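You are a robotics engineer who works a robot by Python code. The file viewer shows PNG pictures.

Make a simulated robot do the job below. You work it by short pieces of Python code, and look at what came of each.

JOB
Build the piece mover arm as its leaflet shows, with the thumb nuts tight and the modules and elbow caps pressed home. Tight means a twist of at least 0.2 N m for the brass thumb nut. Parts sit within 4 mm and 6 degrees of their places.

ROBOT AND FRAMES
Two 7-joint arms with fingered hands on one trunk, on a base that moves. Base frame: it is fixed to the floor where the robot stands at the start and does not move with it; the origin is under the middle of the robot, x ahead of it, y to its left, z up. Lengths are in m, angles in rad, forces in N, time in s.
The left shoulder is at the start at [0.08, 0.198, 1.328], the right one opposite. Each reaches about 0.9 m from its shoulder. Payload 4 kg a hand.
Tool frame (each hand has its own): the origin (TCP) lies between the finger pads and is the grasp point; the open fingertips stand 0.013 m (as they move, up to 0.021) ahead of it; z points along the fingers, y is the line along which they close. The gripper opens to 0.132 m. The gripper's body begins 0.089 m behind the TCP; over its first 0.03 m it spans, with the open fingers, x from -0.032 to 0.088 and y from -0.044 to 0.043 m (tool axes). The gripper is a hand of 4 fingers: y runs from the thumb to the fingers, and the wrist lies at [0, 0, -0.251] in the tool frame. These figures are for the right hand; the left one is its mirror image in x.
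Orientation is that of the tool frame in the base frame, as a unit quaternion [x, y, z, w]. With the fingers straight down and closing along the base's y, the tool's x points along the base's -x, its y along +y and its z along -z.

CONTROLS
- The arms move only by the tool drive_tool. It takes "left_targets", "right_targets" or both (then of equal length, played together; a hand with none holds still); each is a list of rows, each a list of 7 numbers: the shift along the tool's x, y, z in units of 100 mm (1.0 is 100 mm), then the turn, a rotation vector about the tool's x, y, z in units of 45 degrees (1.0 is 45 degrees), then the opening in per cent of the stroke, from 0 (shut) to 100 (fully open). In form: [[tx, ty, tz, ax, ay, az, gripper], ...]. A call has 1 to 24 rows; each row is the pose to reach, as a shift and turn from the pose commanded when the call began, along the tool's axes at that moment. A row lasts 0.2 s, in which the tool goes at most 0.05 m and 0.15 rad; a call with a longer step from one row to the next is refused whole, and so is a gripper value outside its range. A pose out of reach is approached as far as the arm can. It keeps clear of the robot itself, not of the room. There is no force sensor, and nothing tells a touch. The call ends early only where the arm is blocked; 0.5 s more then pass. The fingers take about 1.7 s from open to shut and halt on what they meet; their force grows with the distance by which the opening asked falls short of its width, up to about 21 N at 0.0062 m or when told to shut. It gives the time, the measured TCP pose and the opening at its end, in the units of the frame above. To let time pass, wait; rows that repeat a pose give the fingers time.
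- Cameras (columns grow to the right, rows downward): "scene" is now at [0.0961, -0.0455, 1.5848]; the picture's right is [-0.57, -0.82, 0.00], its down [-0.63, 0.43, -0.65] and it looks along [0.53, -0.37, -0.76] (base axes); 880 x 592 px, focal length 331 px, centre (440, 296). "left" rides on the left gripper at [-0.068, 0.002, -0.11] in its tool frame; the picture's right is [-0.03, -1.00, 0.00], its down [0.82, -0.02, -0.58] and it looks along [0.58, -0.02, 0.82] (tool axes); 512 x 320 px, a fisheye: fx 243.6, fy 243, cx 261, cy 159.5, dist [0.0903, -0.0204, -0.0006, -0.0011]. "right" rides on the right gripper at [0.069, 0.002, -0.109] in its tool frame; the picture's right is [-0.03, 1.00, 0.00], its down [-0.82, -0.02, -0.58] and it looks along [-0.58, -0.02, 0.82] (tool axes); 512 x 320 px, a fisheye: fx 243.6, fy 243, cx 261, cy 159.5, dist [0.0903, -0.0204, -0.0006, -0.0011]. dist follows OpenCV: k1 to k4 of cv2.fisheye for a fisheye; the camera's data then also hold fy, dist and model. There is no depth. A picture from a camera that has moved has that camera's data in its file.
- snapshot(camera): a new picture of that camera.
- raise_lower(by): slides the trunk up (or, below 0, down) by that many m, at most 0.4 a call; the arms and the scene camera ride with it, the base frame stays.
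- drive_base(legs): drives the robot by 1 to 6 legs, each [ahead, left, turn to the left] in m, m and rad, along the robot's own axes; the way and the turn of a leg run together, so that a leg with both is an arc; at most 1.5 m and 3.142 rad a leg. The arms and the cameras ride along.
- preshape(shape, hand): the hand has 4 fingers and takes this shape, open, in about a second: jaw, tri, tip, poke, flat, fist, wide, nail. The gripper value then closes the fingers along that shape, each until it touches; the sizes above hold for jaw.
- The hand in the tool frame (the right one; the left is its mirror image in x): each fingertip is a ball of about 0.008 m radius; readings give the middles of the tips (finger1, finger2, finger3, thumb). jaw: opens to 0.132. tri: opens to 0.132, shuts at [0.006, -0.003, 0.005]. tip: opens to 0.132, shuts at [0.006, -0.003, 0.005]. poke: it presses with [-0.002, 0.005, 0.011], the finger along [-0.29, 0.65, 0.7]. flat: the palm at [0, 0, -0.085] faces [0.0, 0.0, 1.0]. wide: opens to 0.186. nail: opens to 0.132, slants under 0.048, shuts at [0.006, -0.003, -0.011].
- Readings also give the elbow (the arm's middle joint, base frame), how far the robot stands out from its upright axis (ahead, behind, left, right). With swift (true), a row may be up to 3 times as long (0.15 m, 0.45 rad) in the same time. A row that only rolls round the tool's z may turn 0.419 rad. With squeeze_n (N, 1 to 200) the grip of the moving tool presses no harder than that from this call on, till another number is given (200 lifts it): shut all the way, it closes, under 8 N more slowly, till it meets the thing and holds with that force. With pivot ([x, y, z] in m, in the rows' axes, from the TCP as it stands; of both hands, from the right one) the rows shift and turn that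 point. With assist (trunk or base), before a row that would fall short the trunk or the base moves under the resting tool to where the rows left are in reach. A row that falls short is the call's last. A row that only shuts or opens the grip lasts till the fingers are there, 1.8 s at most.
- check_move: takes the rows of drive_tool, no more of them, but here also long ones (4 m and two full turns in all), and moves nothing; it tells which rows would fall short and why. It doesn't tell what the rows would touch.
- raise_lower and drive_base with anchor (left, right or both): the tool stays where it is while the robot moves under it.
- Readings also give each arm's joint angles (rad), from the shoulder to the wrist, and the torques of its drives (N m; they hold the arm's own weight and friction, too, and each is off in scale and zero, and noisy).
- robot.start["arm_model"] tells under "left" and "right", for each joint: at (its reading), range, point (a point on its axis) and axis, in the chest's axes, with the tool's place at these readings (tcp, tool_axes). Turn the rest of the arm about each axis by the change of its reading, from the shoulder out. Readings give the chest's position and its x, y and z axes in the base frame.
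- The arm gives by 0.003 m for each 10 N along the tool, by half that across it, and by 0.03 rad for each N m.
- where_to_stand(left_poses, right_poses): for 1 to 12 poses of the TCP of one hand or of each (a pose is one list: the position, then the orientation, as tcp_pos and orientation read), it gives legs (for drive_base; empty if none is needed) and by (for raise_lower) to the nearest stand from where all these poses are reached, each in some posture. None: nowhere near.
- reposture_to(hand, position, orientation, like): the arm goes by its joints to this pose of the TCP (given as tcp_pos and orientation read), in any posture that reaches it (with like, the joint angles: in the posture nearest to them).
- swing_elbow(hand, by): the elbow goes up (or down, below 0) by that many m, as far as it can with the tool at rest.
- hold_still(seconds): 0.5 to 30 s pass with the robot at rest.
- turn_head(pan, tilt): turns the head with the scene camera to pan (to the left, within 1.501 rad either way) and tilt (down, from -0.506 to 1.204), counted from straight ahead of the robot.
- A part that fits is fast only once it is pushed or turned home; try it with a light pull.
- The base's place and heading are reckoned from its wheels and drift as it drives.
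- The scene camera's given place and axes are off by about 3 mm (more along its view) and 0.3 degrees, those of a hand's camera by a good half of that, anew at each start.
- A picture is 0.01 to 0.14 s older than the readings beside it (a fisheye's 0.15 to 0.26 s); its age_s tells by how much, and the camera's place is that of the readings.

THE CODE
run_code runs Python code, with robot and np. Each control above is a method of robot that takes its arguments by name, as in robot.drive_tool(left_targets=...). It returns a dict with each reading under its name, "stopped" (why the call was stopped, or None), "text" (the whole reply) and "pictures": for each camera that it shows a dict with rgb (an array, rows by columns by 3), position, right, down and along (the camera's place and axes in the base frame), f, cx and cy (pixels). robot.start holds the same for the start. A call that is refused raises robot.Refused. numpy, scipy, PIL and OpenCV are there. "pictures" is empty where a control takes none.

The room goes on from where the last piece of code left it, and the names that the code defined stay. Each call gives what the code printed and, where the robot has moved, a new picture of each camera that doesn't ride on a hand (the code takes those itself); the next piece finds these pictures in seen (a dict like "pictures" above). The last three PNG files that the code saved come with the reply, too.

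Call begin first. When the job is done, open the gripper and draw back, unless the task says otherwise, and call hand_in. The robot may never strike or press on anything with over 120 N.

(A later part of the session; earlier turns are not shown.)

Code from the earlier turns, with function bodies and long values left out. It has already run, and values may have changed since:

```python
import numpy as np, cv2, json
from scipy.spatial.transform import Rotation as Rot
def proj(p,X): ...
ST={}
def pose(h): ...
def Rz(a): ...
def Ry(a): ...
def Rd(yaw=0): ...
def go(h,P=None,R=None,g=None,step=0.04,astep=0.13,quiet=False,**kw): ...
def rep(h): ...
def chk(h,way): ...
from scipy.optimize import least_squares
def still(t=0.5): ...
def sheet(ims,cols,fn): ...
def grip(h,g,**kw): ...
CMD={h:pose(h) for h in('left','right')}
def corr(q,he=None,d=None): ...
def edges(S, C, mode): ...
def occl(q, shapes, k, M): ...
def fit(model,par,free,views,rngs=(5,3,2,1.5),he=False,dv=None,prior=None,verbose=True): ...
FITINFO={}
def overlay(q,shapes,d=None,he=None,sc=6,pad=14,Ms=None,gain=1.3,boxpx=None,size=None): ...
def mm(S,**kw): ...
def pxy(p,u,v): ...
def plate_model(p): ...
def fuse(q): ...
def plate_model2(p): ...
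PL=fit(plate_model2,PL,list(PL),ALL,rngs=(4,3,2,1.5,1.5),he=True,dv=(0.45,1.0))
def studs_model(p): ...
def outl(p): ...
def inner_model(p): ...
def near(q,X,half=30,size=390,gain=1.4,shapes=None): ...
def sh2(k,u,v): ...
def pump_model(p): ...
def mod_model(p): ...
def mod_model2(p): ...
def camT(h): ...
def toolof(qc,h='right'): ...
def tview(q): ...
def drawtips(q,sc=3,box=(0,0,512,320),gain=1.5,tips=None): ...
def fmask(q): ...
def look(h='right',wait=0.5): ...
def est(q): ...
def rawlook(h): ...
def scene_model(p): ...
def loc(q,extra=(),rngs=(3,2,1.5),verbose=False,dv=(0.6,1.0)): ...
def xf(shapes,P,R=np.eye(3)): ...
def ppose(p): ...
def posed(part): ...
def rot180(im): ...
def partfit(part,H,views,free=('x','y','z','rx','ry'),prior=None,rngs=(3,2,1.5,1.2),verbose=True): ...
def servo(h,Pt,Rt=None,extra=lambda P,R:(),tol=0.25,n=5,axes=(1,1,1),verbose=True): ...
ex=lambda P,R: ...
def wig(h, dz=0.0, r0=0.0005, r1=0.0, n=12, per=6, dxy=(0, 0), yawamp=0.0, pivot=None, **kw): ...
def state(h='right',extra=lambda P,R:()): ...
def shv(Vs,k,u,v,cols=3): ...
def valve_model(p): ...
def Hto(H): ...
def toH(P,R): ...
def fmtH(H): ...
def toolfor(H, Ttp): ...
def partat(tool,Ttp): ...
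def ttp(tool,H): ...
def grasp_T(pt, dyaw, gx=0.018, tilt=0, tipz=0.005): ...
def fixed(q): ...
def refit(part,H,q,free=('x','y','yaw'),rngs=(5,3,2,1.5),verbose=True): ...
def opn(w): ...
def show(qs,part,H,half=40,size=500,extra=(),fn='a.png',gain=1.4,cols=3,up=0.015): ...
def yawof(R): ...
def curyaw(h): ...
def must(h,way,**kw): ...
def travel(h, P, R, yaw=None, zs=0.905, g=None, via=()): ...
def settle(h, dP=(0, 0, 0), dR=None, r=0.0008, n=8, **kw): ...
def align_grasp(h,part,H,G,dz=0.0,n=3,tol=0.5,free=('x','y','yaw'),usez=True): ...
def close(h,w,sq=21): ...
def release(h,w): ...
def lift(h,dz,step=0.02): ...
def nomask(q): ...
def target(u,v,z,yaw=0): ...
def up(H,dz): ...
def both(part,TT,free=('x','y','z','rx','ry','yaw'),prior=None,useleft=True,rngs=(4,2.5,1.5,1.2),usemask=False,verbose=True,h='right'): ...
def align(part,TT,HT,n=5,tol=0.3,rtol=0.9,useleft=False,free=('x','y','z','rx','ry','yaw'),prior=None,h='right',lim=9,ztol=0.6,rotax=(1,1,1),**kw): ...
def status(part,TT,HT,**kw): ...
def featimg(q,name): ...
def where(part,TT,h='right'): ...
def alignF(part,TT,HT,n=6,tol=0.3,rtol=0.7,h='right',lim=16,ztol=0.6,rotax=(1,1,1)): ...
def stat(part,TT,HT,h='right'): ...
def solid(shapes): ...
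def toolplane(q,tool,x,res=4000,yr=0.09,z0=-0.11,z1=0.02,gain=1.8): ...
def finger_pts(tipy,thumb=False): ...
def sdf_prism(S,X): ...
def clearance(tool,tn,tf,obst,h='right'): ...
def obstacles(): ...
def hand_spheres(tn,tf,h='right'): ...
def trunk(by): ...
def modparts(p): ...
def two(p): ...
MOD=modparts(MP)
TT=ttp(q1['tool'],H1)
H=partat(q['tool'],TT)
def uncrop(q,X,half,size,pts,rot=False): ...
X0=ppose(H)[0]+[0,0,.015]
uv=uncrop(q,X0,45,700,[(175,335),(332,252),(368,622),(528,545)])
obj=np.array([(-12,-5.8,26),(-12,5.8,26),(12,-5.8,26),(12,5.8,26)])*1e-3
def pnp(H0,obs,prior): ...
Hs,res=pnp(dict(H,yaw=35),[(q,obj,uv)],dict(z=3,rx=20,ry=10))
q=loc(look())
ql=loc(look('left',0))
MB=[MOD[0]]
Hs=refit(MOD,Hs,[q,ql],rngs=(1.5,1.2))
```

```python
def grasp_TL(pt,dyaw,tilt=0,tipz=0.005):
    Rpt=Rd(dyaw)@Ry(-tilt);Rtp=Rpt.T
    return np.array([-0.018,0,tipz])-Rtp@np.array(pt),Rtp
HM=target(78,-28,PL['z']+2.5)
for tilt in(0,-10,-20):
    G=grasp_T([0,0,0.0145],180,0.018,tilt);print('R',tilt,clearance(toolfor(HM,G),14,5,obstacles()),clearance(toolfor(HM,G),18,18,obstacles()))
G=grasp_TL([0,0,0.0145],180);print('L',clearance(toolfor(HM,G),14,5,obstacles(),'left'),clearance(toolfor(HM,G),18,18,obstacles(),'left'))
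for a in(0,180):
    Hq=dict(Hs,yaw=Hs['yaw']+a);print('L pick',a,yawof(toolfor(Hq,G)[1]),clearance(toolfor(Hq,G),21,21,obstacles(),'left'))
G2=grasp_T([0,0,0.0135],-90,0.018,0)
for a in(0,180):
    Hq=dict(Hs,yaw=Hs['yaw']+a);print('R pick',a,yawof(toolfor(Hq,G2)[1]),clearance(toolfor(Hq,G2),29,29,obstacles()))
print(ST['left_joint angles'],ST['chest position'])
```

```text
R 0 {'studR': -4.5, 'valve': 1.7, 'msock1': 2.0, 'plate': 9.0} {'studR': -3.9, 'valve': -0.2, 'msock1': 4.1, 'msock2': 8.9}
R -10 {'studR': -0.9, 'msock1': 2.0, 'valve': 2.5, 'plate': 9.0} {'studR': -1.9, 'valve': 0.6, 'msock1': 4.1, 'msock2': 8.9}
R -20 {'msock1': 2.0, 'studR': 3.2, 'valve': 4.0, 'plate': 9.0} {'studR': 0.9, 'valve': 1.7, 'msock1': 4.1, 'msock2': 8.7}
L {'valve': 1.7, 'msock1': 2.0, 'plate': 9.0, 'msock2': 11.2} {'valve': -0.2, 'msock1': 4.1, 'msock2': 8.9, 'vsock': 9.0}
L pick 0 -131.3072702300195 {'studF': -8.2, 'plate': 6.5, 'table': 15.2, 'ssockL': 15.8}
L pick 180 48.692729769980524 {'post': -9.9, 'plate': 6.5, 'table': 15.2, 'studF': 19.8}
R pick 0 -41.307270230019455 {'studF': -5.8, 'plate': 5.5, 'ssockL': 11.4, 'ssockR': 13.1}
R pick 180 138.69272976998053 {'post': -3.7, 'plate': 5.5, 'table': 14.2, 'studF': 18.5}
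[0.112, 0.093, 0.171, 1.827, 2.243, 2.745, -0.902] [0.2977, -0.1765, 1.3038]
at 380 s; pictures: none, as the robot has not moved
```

```python
def minc(d): return min(v for k,v in d.items() if k not in('msock1','msock2','plate','table'))
res=[]
O=obstacles()
for h in('right','left'):
  for dyaw,tc,to in[(0,14,19),(180,14,19),(90,23,28),(-90,23,28)]:
    for tilt in(0,-10,-20,-30):
      for ox in((-3,0,3) if dyaw in(0,180) else (0,)):
        G=grasp_T([ox*1e-3,0,0.0145],dyaw,0.018,tilt) if h=='right' else grasp_TL([ox*1e-3,0,0.0145],dyaw,tilt)
        tl=toolfor(HM,G);c1=min(minc(clearance(tl,tc,5,O,h)),minc(clearance(tl,to-1,to-1,O,h)))
        if c1<-0.5: continue
        for a in(0,180):
            tp=toolfor(dict(Hs,yaw=Hs['yaw']+a),G);c2=min(minc(clearance(tp,tc,5,O,h)),minc(clearance(tp,to+1,to+1,O,h)))
            res.append((min(c1,c2),c1,c2,h,dyaw,tilt,ox,a,round(yawof(tp[1]))))
for r_ in sorted(res,reverse=True)[:12]: print(r_)
```

```text
(1.7, 1.7, 3.2, 'right', 180, -20, 3, 0, -131)
(1.7, 1.7, 3.2, 'left', 180, -20, -3, 180, 49)
(0.9, 1.7, 0.9, 'left', 180, -20, 0, 180, 49)
(0.9, 1.5, 0.9, 'right', 180, -30, 3, 0, -131)
(0.9, 0.9, 2.3, 'left', 180, -30, 0, 180, 49)
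(0.9, 0.9, 1.8, 'right', 180, -30, 0, 0, -131)
(0.9, 0.9, 0.9, 'right', 180, -20, 0, 0, -131)
(0.6, 0.6, 2.6, 'right', 180, -30, -3, 0, -131)
(0.6, 0.6, 2.6, 'left', 180, -30, 3, 180, 49)
(0.3, 1.5, 0.3, 'left', 180, -30, -3, 180, 49)
(-1.3, 1.0, -1.3, 'left', 180, -20, 3, 180, 49)
(-2.2, 2.1, -2.2, 'left', 180, -10, -3, 180, 49)
at 380 s; pictures: none, as the robot has not moved
```

```python
G=grasp_T([0.002,0,0.0145],180,0.018,-20)
P,R=toolfor(Hs,G);print(P,yawof(R))
grip('right',opn(25))
travel('right',P+[0,0,0.06],R,yaw=yawof(R)+360,zs=0.88);rep('right')
print(chk('right',[(P,R,None)]))
def align_graspL(h,part,H,G,dz=0.0,n=3,tol=0.4,free=('x','y','yaw')):
    for i in range(n+1):
        q=loc(look(h),posed(part)(H));H=refit(part,H,q,free=free,rngs=(1.5,1.2),verbose=False);nn=len(FITINFO['rs'][0])
        Pt,Rt=toolfor(H,G);Pt=Pt+[0,0,dz];P,R=q['tool'];e=Pt-P;er=np.degrees(Rot.from_matrix(Rt@R.T).as_rotvec())
        print('  align',fmtH(H),'n',nn,q['n'],'e',np.round(e*1000,2),'rot',np.round(er,2))
        if np.linalg.norm(e)>0.008 or nn<8: raise RuntimeError('align: too far off')
        if (np.abs(e[:2]).max()*1000<tol and abs(e[2])<0.0009 and abs(er[2])<1.2) or i==n: break
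        settle(h,e*[0.75,0.75,0.6],Rz(er[2]*0.8) if abs(er[2])>0.8 else None)
    return q,H
q,Hs=align_graspL('right',MOD,Hs,G,dz=0.06,n=1,free=('x','y'))
go('right',CMD['right'][0]+[0,0,-0.06],step=0.012,quiet=True)
q,Hs=align_graspL('right',MOD,Hs,G)
show([q],MOD,Hs,half=70)
```

```text
[ 0.3921 -0.0407  0.8148] -131.30727023001947
right P [ 0.3926 -0.04    0.877 ] err mm [0.5 0.7 2.2] rot deg [-0.05 -0.01  0.04] w 0.024 q [-0.545, -0.264, 1.599, 0.284, 2.012, 2.541, -2.92]
every row is in reach
right fingertips at the last pose, as now bent (base frame): [[0.682, -0.351, 0.806], [0.652, -0.367, 0.818], [0.632, -0.331, 0.818], [0.662, -0.315, 0.806]]
  align x=400.95 y=-31.05 z=789.45 rx=0.00 ry=0.00 yaw=48.69 n 187 67 e [ 0.02 -0.64 -2.08] rot [ 0.    0.01 -0.04]
  align x=400.74 y=-30.96 z=789.45 rx=0.00 ry=0.00 yaw=48.69 n 185 62 e [ 0.48 -0.73 -0.88] rot [-0.05  0.03 -0.03]
  align x=401.00 y=-31.48 z=789.45 rx=0.00 ry=0.00 yaw=48.75 n 272 95 e [ 1.23 -0.25  0.12] rot [-0.05  0.    0.04]
  align x=400.76 y=-31.37 z=789.45 rx=0.00 ry=0.00 yaw=48.04 n 273 98 e [-0.62 -0.42 -0.4 ] rot [-0.11  0.01 -0.69]
  align x=400.91 y=-31.44 z=789.45 rx=0.00 ry=0.00 yaw=48.66 n 277 93 e [ 0.99  0.37 -0.21] rot [-0.11  0.05 -0.07]
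  align x=400.96 y=-31.56 z=789.45 rx=0.00 ry=0.00 yaw=49.08 n 249 94 e [0.04 0.04 0.69] rot [-0.09 -0.01  0.36]
at 402 s; pictures: scene, a.png
```

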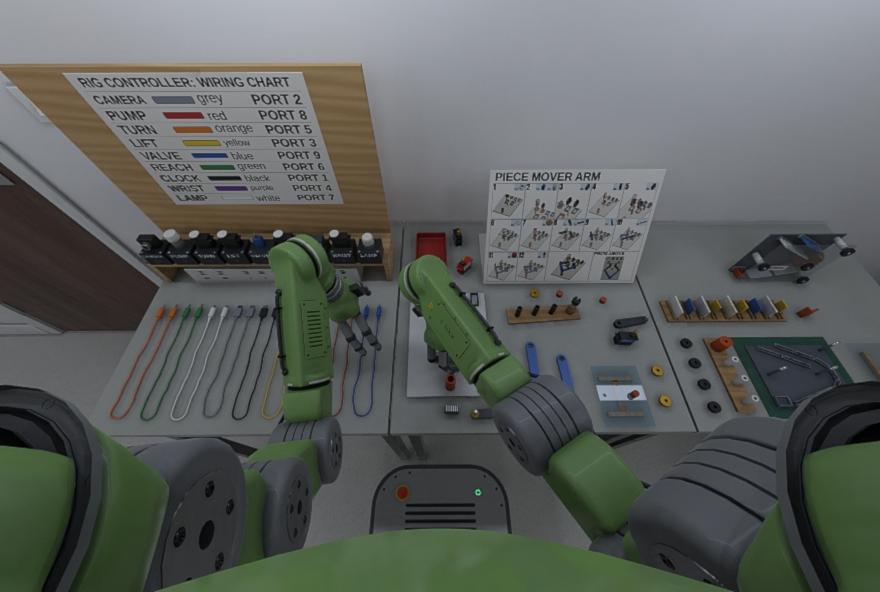

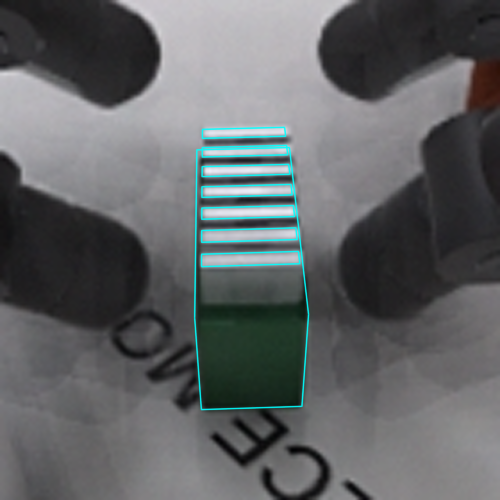

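```python
grip('right',0,squeeze_n=7);still(1);print(ST['right_grip_width'],ST['right_fingertips'])
q1=loc(look(),posed(MOD)(Hs))
H1=partfit(MOD,Hs,[nomask(q1)],free=('x','y','rx','ry','yaw'),rngs=(3,1.5,1.2),prior=dict(rx=4,ry=4));TT=ttp(q1['tool'],H1);print(TT[0],G[0])
lift('right',0.01,0.005);lift('right',0.03)
q2=loc(look());H2=partat(q2['tool'],TT);print(fmtH(H2),q2['tips'])
sheet([near(qq,ppose(HH)[0]+[0,0,.015],45,500,1.6,posed(MOD)(HH)) for qq,HH in((q1,H1),(q2,H2))],3,'a.png')
```

```text
0.0058 [[0.0177, 0.0142, 0.005], [-0.0178, 0.0057, 0.0029], [-0.0182, -0.0061, 0.0039], [0.0177, -0.0121, 0.0057]]
n [194] mad 0.19 x=400.47(2.24) y=-31.72(1.99) rx=-0.43(1.51) ry=-0.73(1.76) yaw=49.26(2.34)
[ 0.0205 -0.0004  0.0187] [0.0211 0.     0.0193]
x=399.90 y=-30.20 z=830.49 rx=-0.39 ry=-0.75 yaw=49.27 [[ 17.7  14.2   5. ]
 [-17.8   5.7   2.9]
 [-18.2  -6.1   3.9]
 [ 17.7 -12.1   5.7]]
at 407 s; pictures: scene, a.png
```

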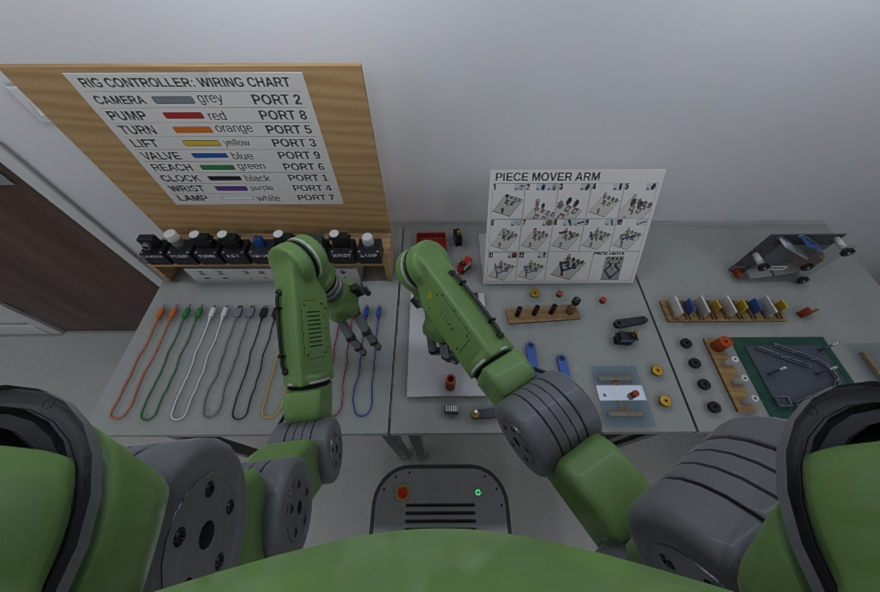

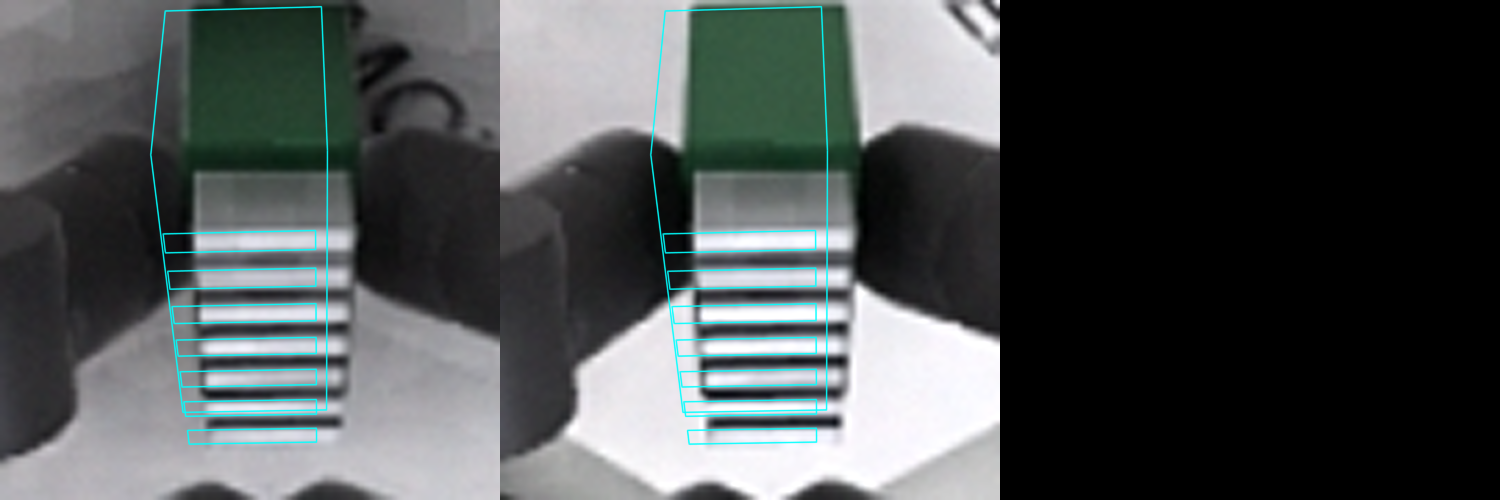

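```python
def shiftT(TT,d): return (TT[0]+np.array(d)*1e-3,TT[1])
TT=shiftT(TT,[0,2.4,0]);H2=partat(q2['tool'],TT)
MOD[0]['thr']=3
H2=partfit(MOD,H2,[nomask(q2)],free=('x','y','z','rx','ry','yaw'),rngs=(2,1.5,1.2),prior=dict(rx=3,ry=3,z=0.3));TT=ttp(q2['tool'],H2);print(TT[0],[len(m['I']) for k,m in FITINFO['Ms'][0]])
im1=near(q2,ppose(H2)[0]+[0,0,.012],45,500,1.6,posed(MOD)(H2))
HT=target(78,-28,PL['z'])
P,R=toolfor(up(HT,PL['mh']+10),TT);print(P,yawof(R),clearance((P,R),14,5,obstacles()))
travel('right',P+[0,0,0.04],R,yaw=yawof(R)%360,zs=0.885);go('right',P,R,step=0.012,quiet=True)
vs,H,TT2=both(MOD,TT,rngs=(1.5,1.2));print(fmtH(H),'|',fmtH(HT),TT2[0],[(v['n'],v['mad']) for v in vs])
sheet([im1]+[rot180(near(v,ppose(H)[0]+[0,0,.005],50,500,1.6,posed(MOD)(H)+plate_model(PL))) for v in vs],3,'a.png')
```

```text
n [269] mad 0.26 x=401.52(0.36) y=-31.32(0.34) z=830.66(0.23) rx=0.26(0.53) ry=-0.24(0.58) yaw=48.25(1.03)
[0.0206 0.0016 0.0185] [56, 15, 30, 32, 32, 34, 34, 36]
[ 0.5543 -0.0525  0.8316] -179.10203526138375 {'studR': 6.6, 'valve': 10.3, 'msock1': 15.6, 'vsock': 19.5}
n [234, 15] mad 0.23 x=568.95(0.21) y=-52.69(0.34) z=810.00(0.19) rx=0.61(0.60) ry=-0.67(0.28) yaw=-0.26(0.96)
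x=568.95 y=-52.69 z=810.00 rx=0.61 ry=-0.67 yaw=-0.26 | x=567.31 y=-53.83 z=789.45 rx=0.00 ry=0.00 yaw=0.41 [0.0213 0.0015 0.0177] [(263, np.float64(0.22006890681123506)), (190, np.float64(0.19504436659708704))]
at 413 s; pictures: scene, a.png
```

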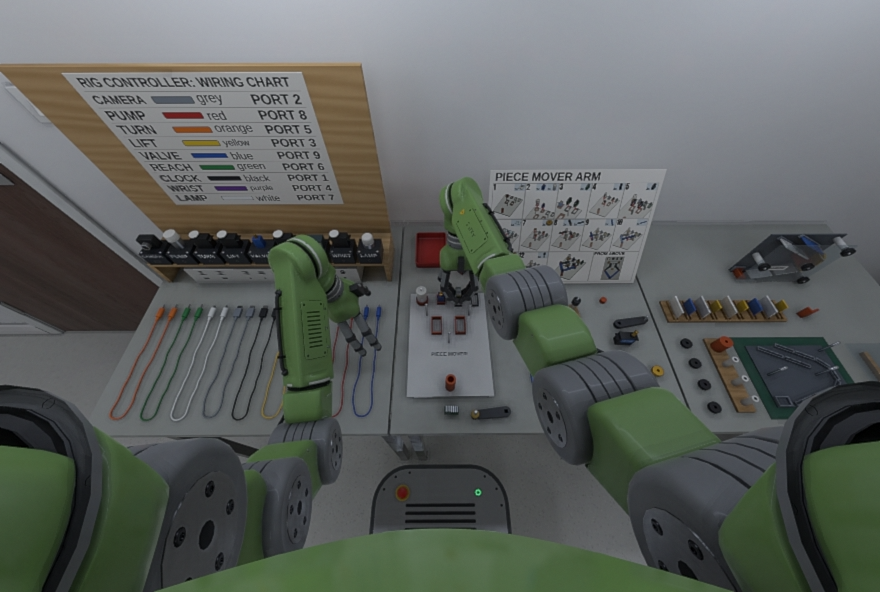

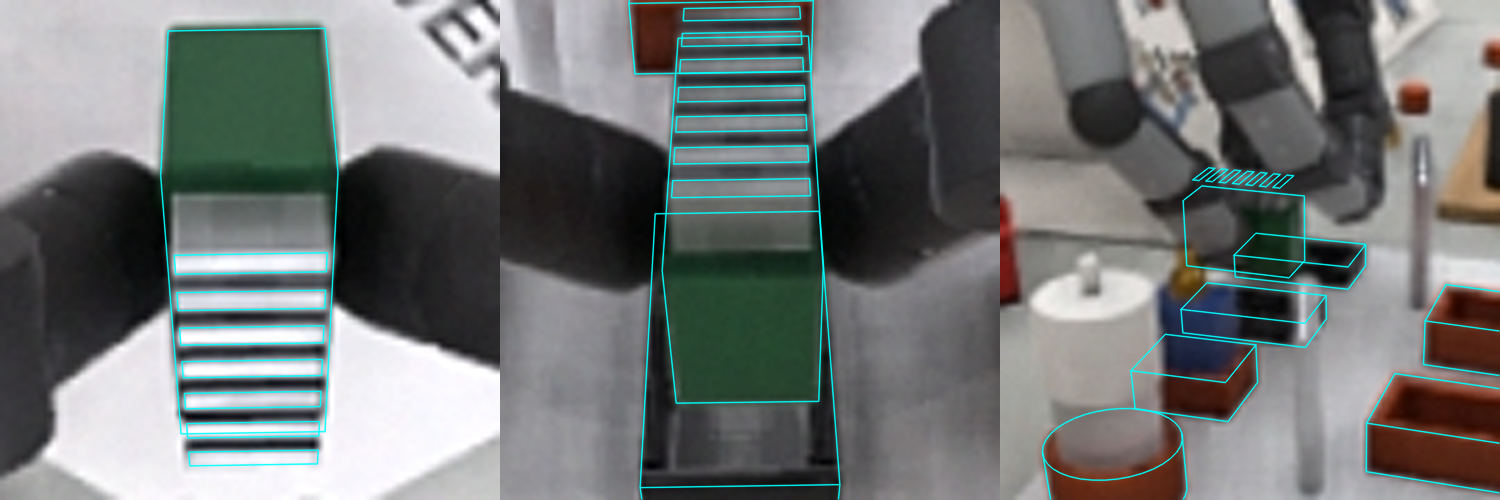

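```python
def avgT(a,b,w=0.5): return (a[0]*(1-w)+b[0]*w,Rot.from_matrix(np.stack([a[1],b[1]])).mean([1-w,w]).as_matrix())
TT=avgT(TT,TT2)
q,H=alignF(MOD,TT,up(HT,PL['mh']+6),n=1)
q,H=alignF(MOD,TT,up(HT,PL['mh']+1.5));qa,Ha=q,H
wig('right',-0.004,0.0004,0.0004,n=12);q,H=stat(MOD,TT,HT)
sheet([rot180(near(qq,ppose(HH)[0]+[0,0,.010],48,600,1.8,posed(MOD)(HH))) for qq,HH in((qa,Ha),(q,H))],2,'a.png')
```

```text
e [-1.22 -1.12 -6.58] rot [-0.35  0.37  0.34] n 257 mad 0.21
  e [ 0.91  0.81 -0.04] rot [-0.35  0.35  0.32] n 258 mad 0.19
  e [ 0.92  0.81 -4.54] rot [-0.35  0.35  0.32] n 267 mad 0.20
  e [ 0.48 -0.04  0.15] rot [-0.37  0.35  0.34] n 251 mad 0.23
  e [ 0.09 -0.2   0.27] rot [-0.38  0.36  0.34] n 265 mad 0.18
rel x=0.42 y=0.46 z=5.75 rx=0.34 ry=-0.46 yaw=-0.36 tool-cmd [0.07 0.63 2.2 ] tq [17.87, 10.85, 5.5] w 0.0063
at 424 s; pictures: scene, a.png
```

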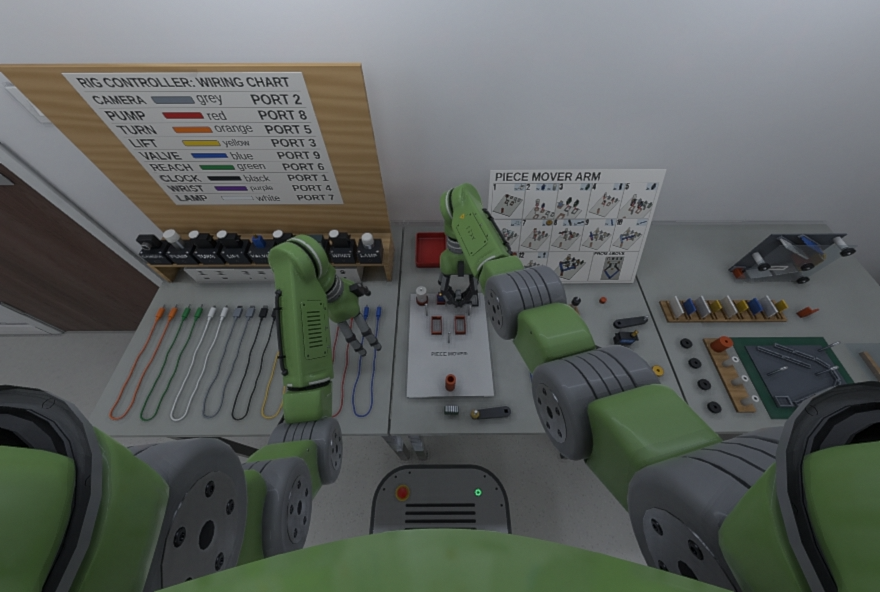

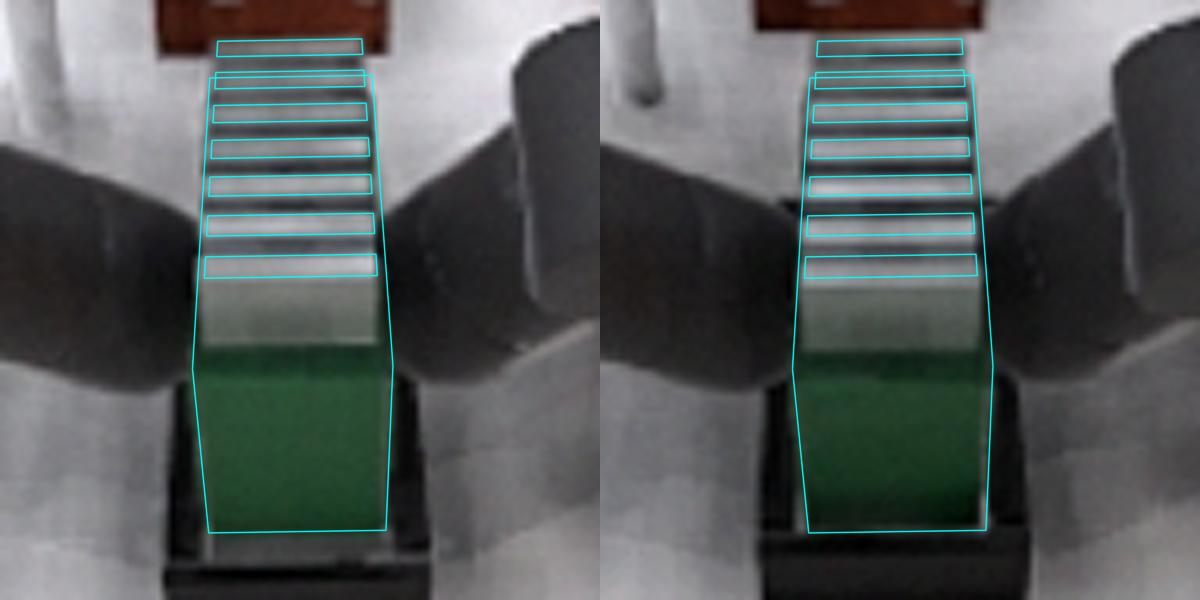

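```python
vs,H,TT2=both(MOD,TT,rngs=(2,1.5,1.2),prior=dict(ry=5,z=1));print(' '.join('%s=%.2f'%(k,H[k]-HT[k]) for k in H),TT2[0],TT[0])
sheet([rot180(near(v,ppose(H)[0]+[0,0,.010],hf,600,1.8,posed(MOD)(H)+plate_model(PL)[2:3])) for v,hf in zip(vs,(48,25))],2,'a.png')
```

```text
n [233, 3] mad 0.20 x=566.43(0.38) y=-53.79(0.38) z=795.50(0.29) rx=-0.65(0.70) ry=3.17(0.32) yaw=0.22(1.00)
x=-0.88 y=0.04 z=6.04 rx=-0.65 ry=3.17 yaw=-0.19 [0.0197 0.002  0.0181] [0.021  0.0015 0.0181]
at 425 s; pictures: scene, a.png
```

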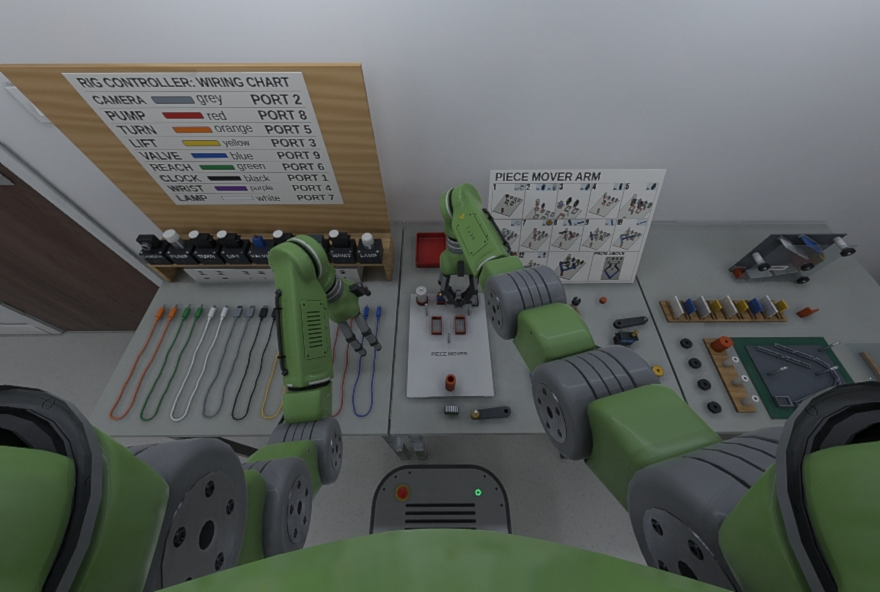

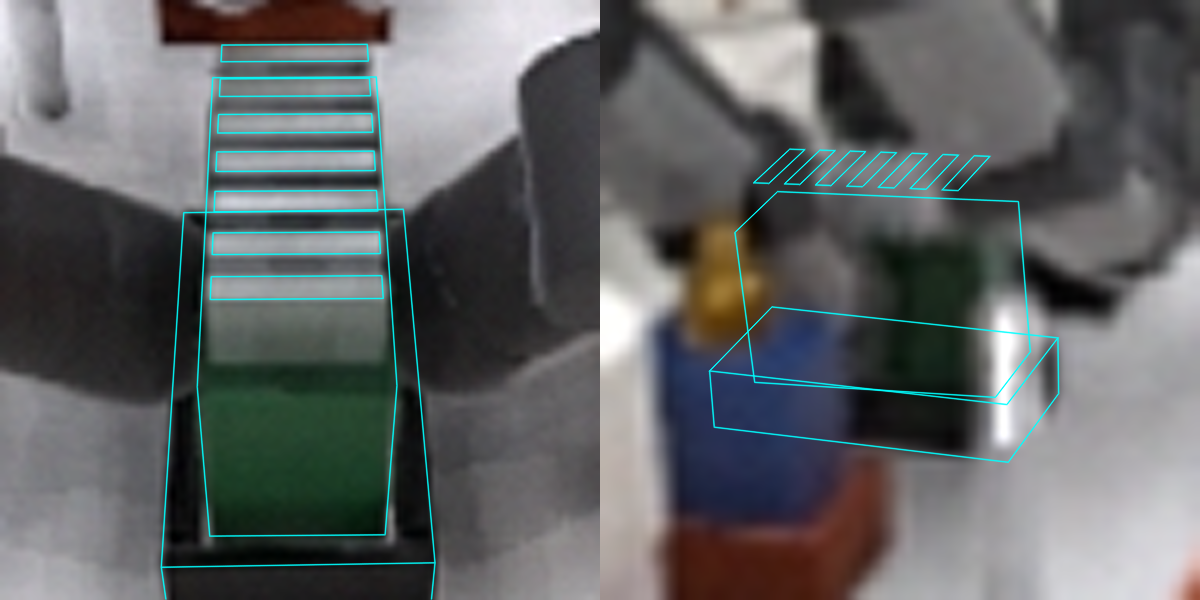

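```python
TT=TT2
wig('right',0,0.0005,0.0003,n=12,dxy=(0.0010,0.0));
vs,H,TT=both(MOD,TT,rngs=(2,1.5,1.2),prior=dict(ry=5,z=0.5),useleft=False,verbose=False);print(' '.join('%s=%.2f'%(k,H[k]-HT[k]) for k in H),TT[0],ST['right_joint torques'])
wig('right',-0.002,0.0004,0.0003,n=12);
vs,H,TT=both(MOD,TT,rngs=(2,1.5,1.2),prior=dict(ry=5,z=0.5),useleft=False,verbose=False);print(' '.join('%s=%.2f'%(k,H[k]-HT[k]) for k in H),TT[0],ST['right_joint torques'],(vs[0]['tool'][0]-CMD['right'][0])*1000)
sheet([rot180(near(v,ppose(H)[0]+[0,0,.010],hf,600,1.8,posed(MOD)(H)+plate_model(PL)[2:3])) for v,hf in zip(vs,(48,25))],1,'a.png')
```

```text
x=-0.57 y=-0.09 z=6.14 rx=0.06 ry=4.01 yaw=0.34 [0.0195 0.0015 0.0181] [-0.31, 19.09, 11.71, 6.0, -0.27, 0.03, 0.09]
x=-1.20 y=0.07 z=4.97 rx=0.40 ry=7.97 yaw=-0.42 [0.0179 0.0013 0.0185] [-0.71, 16.96, 10.4, 4.91, -0.21, 0.08, 0.04] [0.4675 0.0784 2.7523]
at 431 s; pictures: scene, a.png
```

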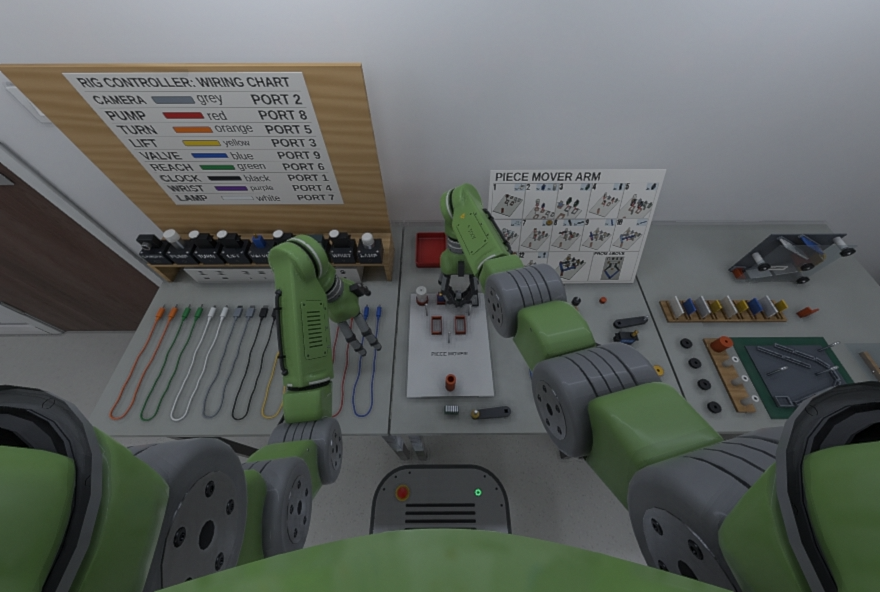

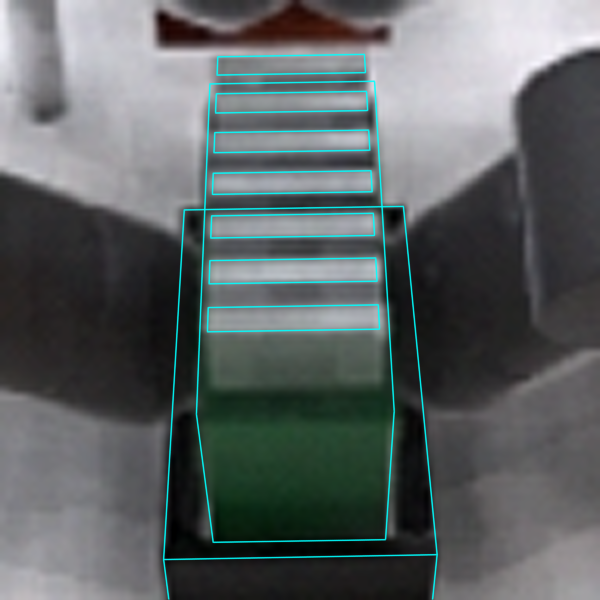

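```python
def status2(part,TT,HT,prior=None,h='right',rngs=(2,1.5,1.2),useleft=False,free=('x','y','z','rx','ry','yaw')):
    vs,H,TT=both(part,TT,rngs=rngs,prior=dict(dict(ry=3,rx=3,z=0.4),**(prior or {})),useleft=useleft,verbose=False,h=h,free=free)
    print(' '.join('%s=%.2f'%(k,(H[k]-HT[k]+180)%360-180) for k in H),'inhand',np.round(TT[0]*1000,2),'lag',np.round((vs[0]['tool'][0]-CMD[h][0])*1000,2),'tq',ST[h+'_joint torques'][1:4],[len(a) for a in FITINFO['rs']])
    return vs,H,TT
lift('right',0.008,0.003)
vs,H,TT=status2(MOD,TT,HT)
HA=dict(up(HT,PL['mh']+1.5),ry=2.0);HA['x']+=0.35
print(clearance(toolfor(up(HT,3),TT),14,5,obstacles()),clearance(toolfor(up(HT,3),TT),18,18,obstacles()))
q,H=alignF(MOD,TT,HA,tol=0.25)
vs,H,TT=status2(MOD,TT,HT)
wig('right',-0.004,0.0003,0.0003,n=12);vs,H,TT=status2(MOD,TT,HT)
show(vs,MOD,H,half=48,extra=plate_model(PL)[2:3],gain=1.8,up=0.01)
```

```text
x=1.30 y=0.19 z=11.36 rx=0.87 ry=2.07 yaw=0.33 inhand [20.59  1.39 17.59] lag [0.19 0.21 1.27] tq [19.09, 11.26, 5.6] [236]
{'msock1': 0.5, 'valve': 1.7, 'studR': 4.2, 'plate': 7.6} {'valve': -0.6, 'studR': 2.0, 'msock1': 2.3, 'vsock': 6.8}
  e [-0.99 -0.31 -2.17] rot [-0.89 -0.07 -0.34] n 255 mad 0.20
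  e [ 0.41  0.03 -0.66] rot [-0.1  -0.19 -0.28] n 225 mad 0.18
  e [-0.33 -0.33  0.72] rot [-0.02 -0.13 -0.33] n 229 mad 0.20
  e [ 0.19  0.26 -0.11] rot [-0.05 -0.17 -0.33] n 247 mad 0.19
  e [ 0.   -0.22  0.51] rot [-0.16 -0.16 -0.34] n 223 mad 0.23
x=0.23 y=0.11 z=8.69 rx=-0.34 ry=4.33 yaw=-1.59 inhand [20.44  1.56 17.74] lag [-0.14  0.44  0.81] tq [18.5, 11.47, 5.8] [228]
x=-0.66 y=0.19 z=6.01 rx=-2.08 ry=5.59 yaw=-1.83 inhand [19.55  1.76 18.02] lag [-0.15  0.76  2.07] tq [17.03, 10.26, 5.04] [205]
at 449 s; pictures: scene, a.png
```

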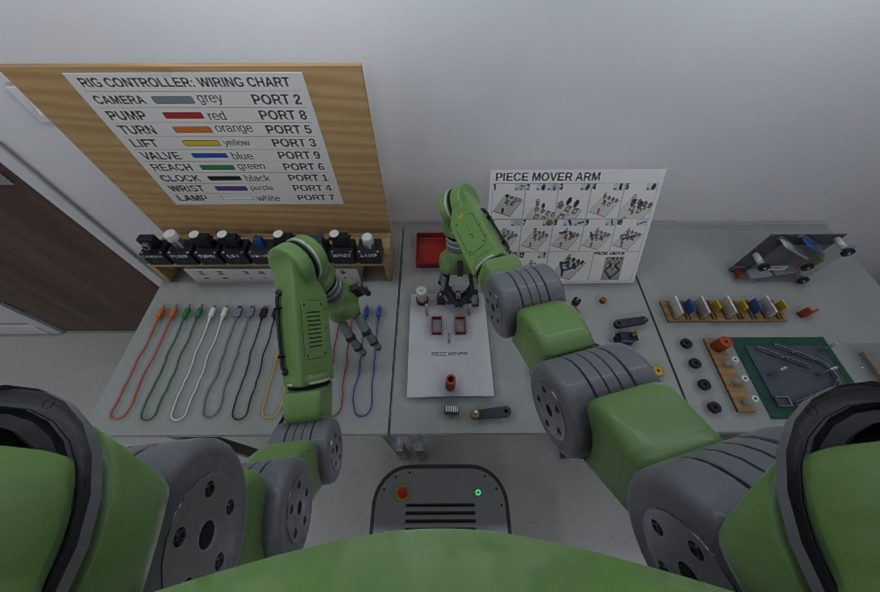

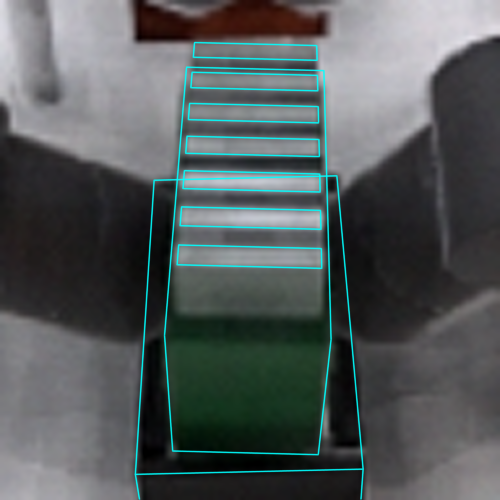

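```python
lift('right',0.005,0.003)
grip('left',opn(90))
LEFTVIEW=([0.525,0.15,0.865],Rd(92)@Ry(15))
print(clearance(LEFTVIEW[:1]+(LEFTVIEW[1],) if False else (np.array(LEFTVIEW[0]),LEFTVIEW[1]),53,53,obstacles(),'left'))
must('left',[(*LEFTVIEW,None)])
vs,H,TT=status2(MOD,TT,HT,useleft=True,prior=dict(z=1.0))
sheet([rot180(near(v,ppose(H)[0]+[0,0,.005],hf,700,1.9,posed(MOD)(H)+plate_model(PL)[2:3])) for v,hf in zip(vs,(48,25))],2,'a.png')
rot180(near(vs[1],ppose(H)[0]+[0,0,.005],25,700,1.9)).save('b.png')
```

```text
{'table': 66.7, 'pump': 74.2, 'plate': 86.1, 'ring': 89.3}
x=0.36 y=-0.85 z=10.13 rx=-0.75 ry=3.58 yaw=1.19 inhand [20.13  2.22 17.41] lag [0.14 0.19 0.82] tq [18.07, 11.98, 6.11] [222, 10]
at 453 s; pictures: scene, a.png, b.png
```

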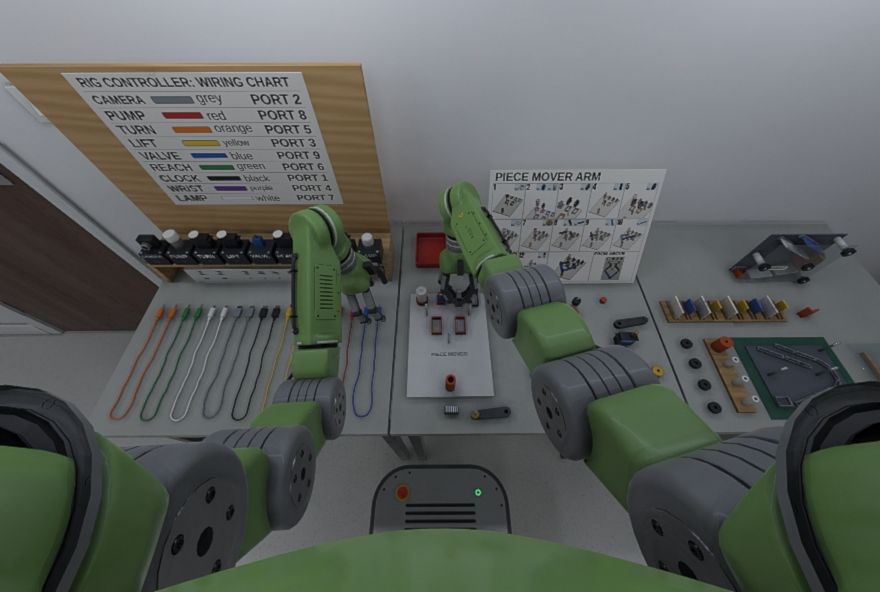

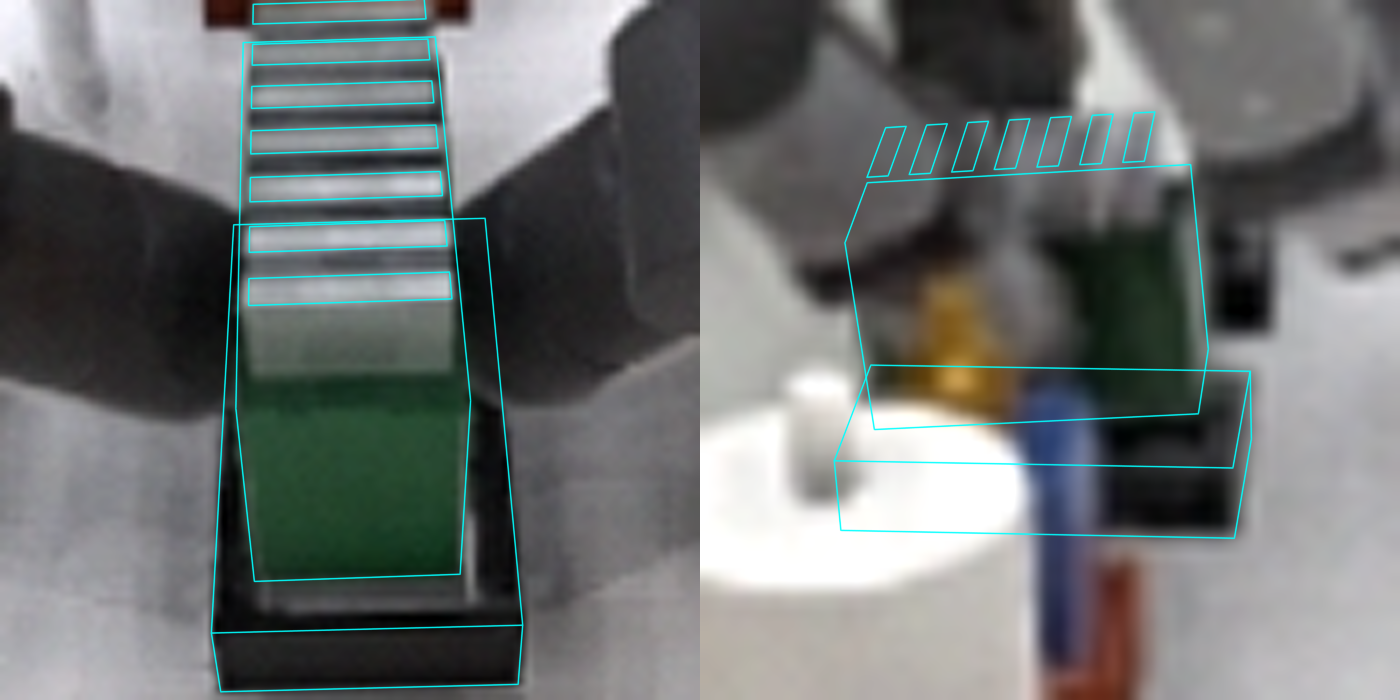

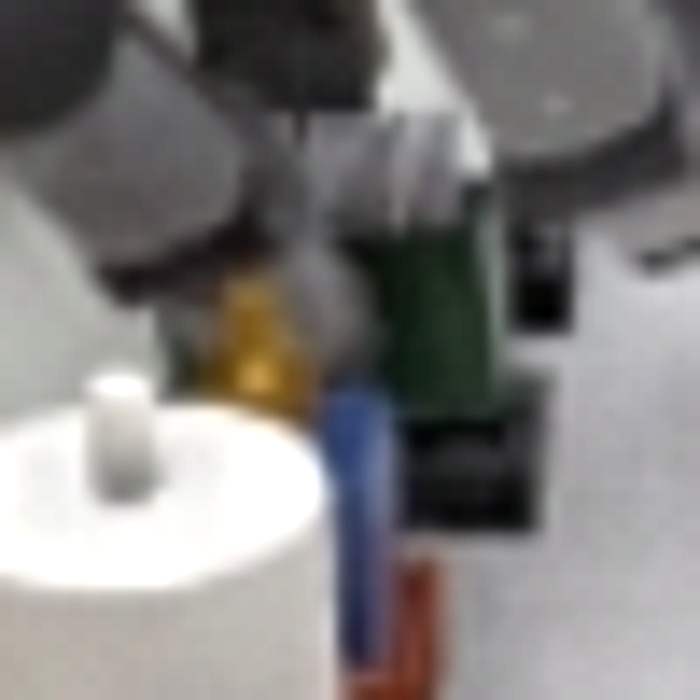

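```python
lift('right',0.004,0.003)
grip('right',0,squeeze_n=12);still(0.5)
vs,H,TT=status2(MOD,TT,HT,useleft=True,prior=dict(z=0.6))
vs,H,TTb=status2(MOD,TT,HT,useleft=True,prior=dict(z=0.6));TT=avgT(TT,TTb)
HA=dict(up(HT,PL['mh']+2.0));HA['x']-=0.4
q,H=alignF(MOD,TT,HA,tol=0.25,rtol=0.5)
TT0=TT
wig('right',-0.0038,0.0003,0.0002,n=12);vs,H,TT=status2(MOD,TT,HT)
for k in range(3):
    wig('right',0,0.0005,0.0004,n=12,dxy=(0.0005,0),yawamp=0.8,pivot=[0.018,0,0.005]);vs,H,TT=status2(MOD,TT,HT)
    if H['ry']<1.2: break
show(vs,MOD,H,half=48,extra=plate_model(PL)[2:3],gain=1.8,up=0.01)
```

```text
x=-0.09 y=-0.34 z=14.67 rx=0.03 ry=3.69 yaw=0.98 inhand [20.23  2.27 17.23] lag [-0.44  0.73  1.25] tq [18.25, 11.78, 6.01] [280, 15]
x=-0.02 y=-0.18 z=14.72 rx=0.34 ry=3.59 yaw=0.69 inhand [20.29  2.13 17.18] lag [-0.43  0.75  1.26] tq [18.8, 11.9, 5.91] [252, 13]
  e [-0.34  0.27 -4.96] rot [-0.21 -3.64 -0.83] n 269 mad 0.24
  e [0.07 1.34 0.04] rot [ 0.08 -0.13  0.31] n 247 mad 0.20
  e [-0.2  -0.6  -0.48] rot [ 0.1  -0.13  0.29] n 234 mad 0.21
  e [ 0.24 -0.2  -0.58] rot [ 0.11 -0.13  0.29] n 265 mad 0.21
x=-0.06 y=-0.20 z=7.20 rx=-1.94 ry=0.83 yaw=-1.75 inhand [20.06  2.3  17.48] lag [0.03 0.05 2.69] tq [16.9, 11.26, 5.56] [208]
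x=0.06 y=-0.11 z=6.45 rx=-1.92 ry=0.28 yaw=-1.34 inhand [20.38  2.21 17.45] lag [-0.61  0.08  2.03] tq [18.03, 11.56, 6.07] [212]
at 471 s; pictures: scene, a.png
```

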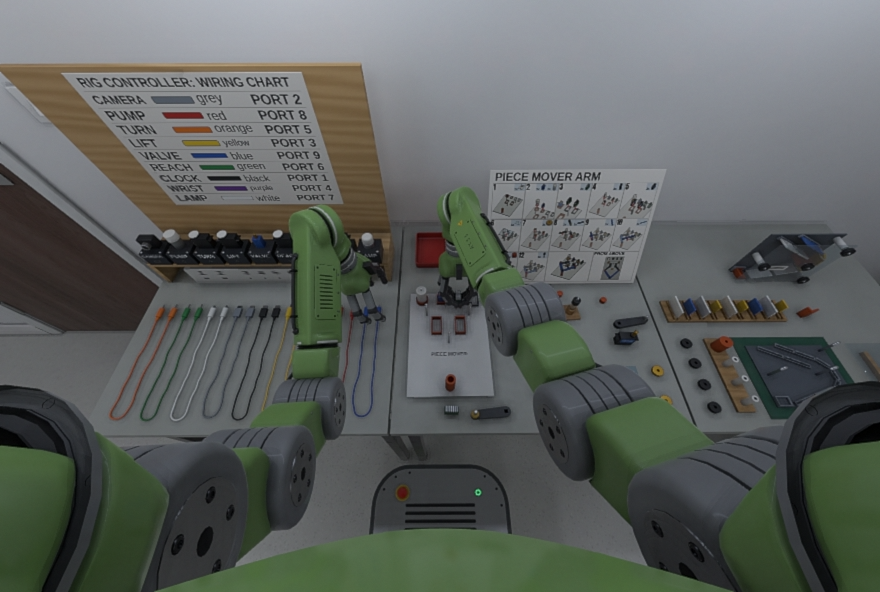

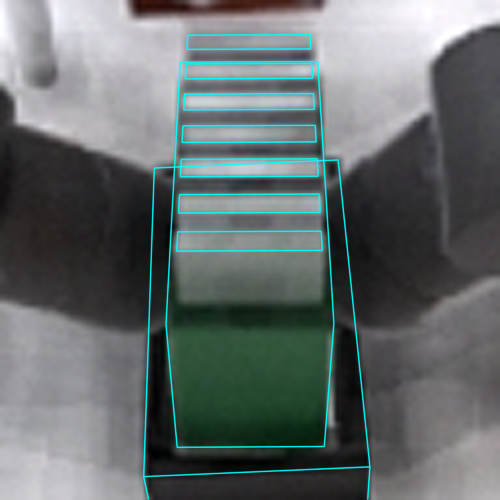

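```python
wig('right',-0.0025,0.0003,0.0002,n=12);vs,H,TT=status2(MOD,TT0,HT)
show(vs,MOD,H,half=48,extra=plate_model(PL)[2:3],gain=1.8,up=0.01)
```

```text
x=0.20 y=-0.38 z=5.96 rx=-1.66 ry=1.09 yaw=0.46 inhand [19.79  2.36 17.16] lag [-0.06 -0.04  3.54] tq [15.92, 9.99, 4.91] [199]
at 474 s; pictures: scene, a.png
```

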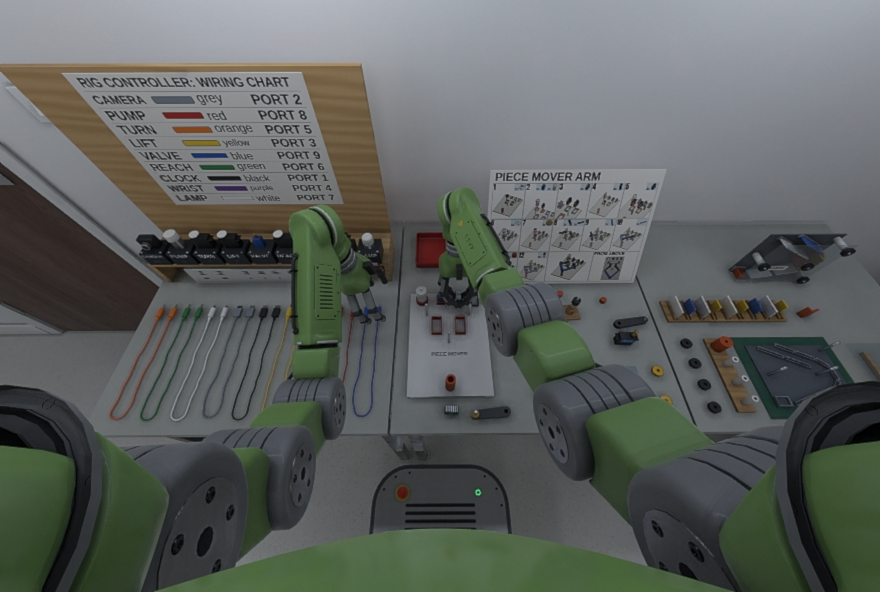

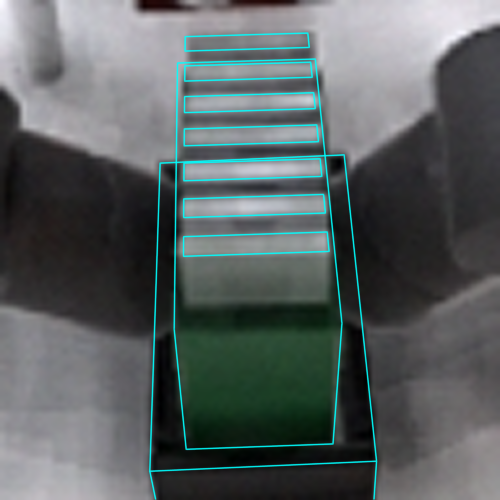

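```python
lift('right',0.0018)
grip('right',opn(20),squeeze_n=200)
must('right',[(CMD['right'][0]+CMD['right'][1]@[0,0,-0.004]+[0,0,0.035],None,None)],step=0.01)
grip('right',opn(60))
q=loc(look(),posed(MOD)(up(HT,6)));ql=loc(look('left',0),posed(MOD)(up(HT,6)))
must('right',[(np.array([0.575,-0.054,0.865]),Rd(130),None)])
q2=loc(look(),posed(MOD)(up(HT,6)))
H=partfit(MOD,up(HT,6),[q,ql,q2],free=('x','y','z','rx','ry','yaw'),prior=dict(z=3,rx=4,ry=4),rngs=(2,1.5,1.2));print(' '.join('%s=%.2f'%(k,H[k]-HT[k]) for k in H))
show([q,ql,q2],MOD,H,half=34,extra=plate_model(PL)[2:3],gain=1.8,up=0.008)
```

```text
n [204, 18, 187] mad 0.16 x=567.36(0.16) y=-53.89(0.14) z=795.38(0.17) rx=-0.84(0.63) ry=1.34(0.32) yaw=0.12(0.41)
x=0.06 y=-0.06 z=5.92 rx=-0.84 ry=1.34 yaw=-0.29
at 482 s; pictures: scene, a.png
```

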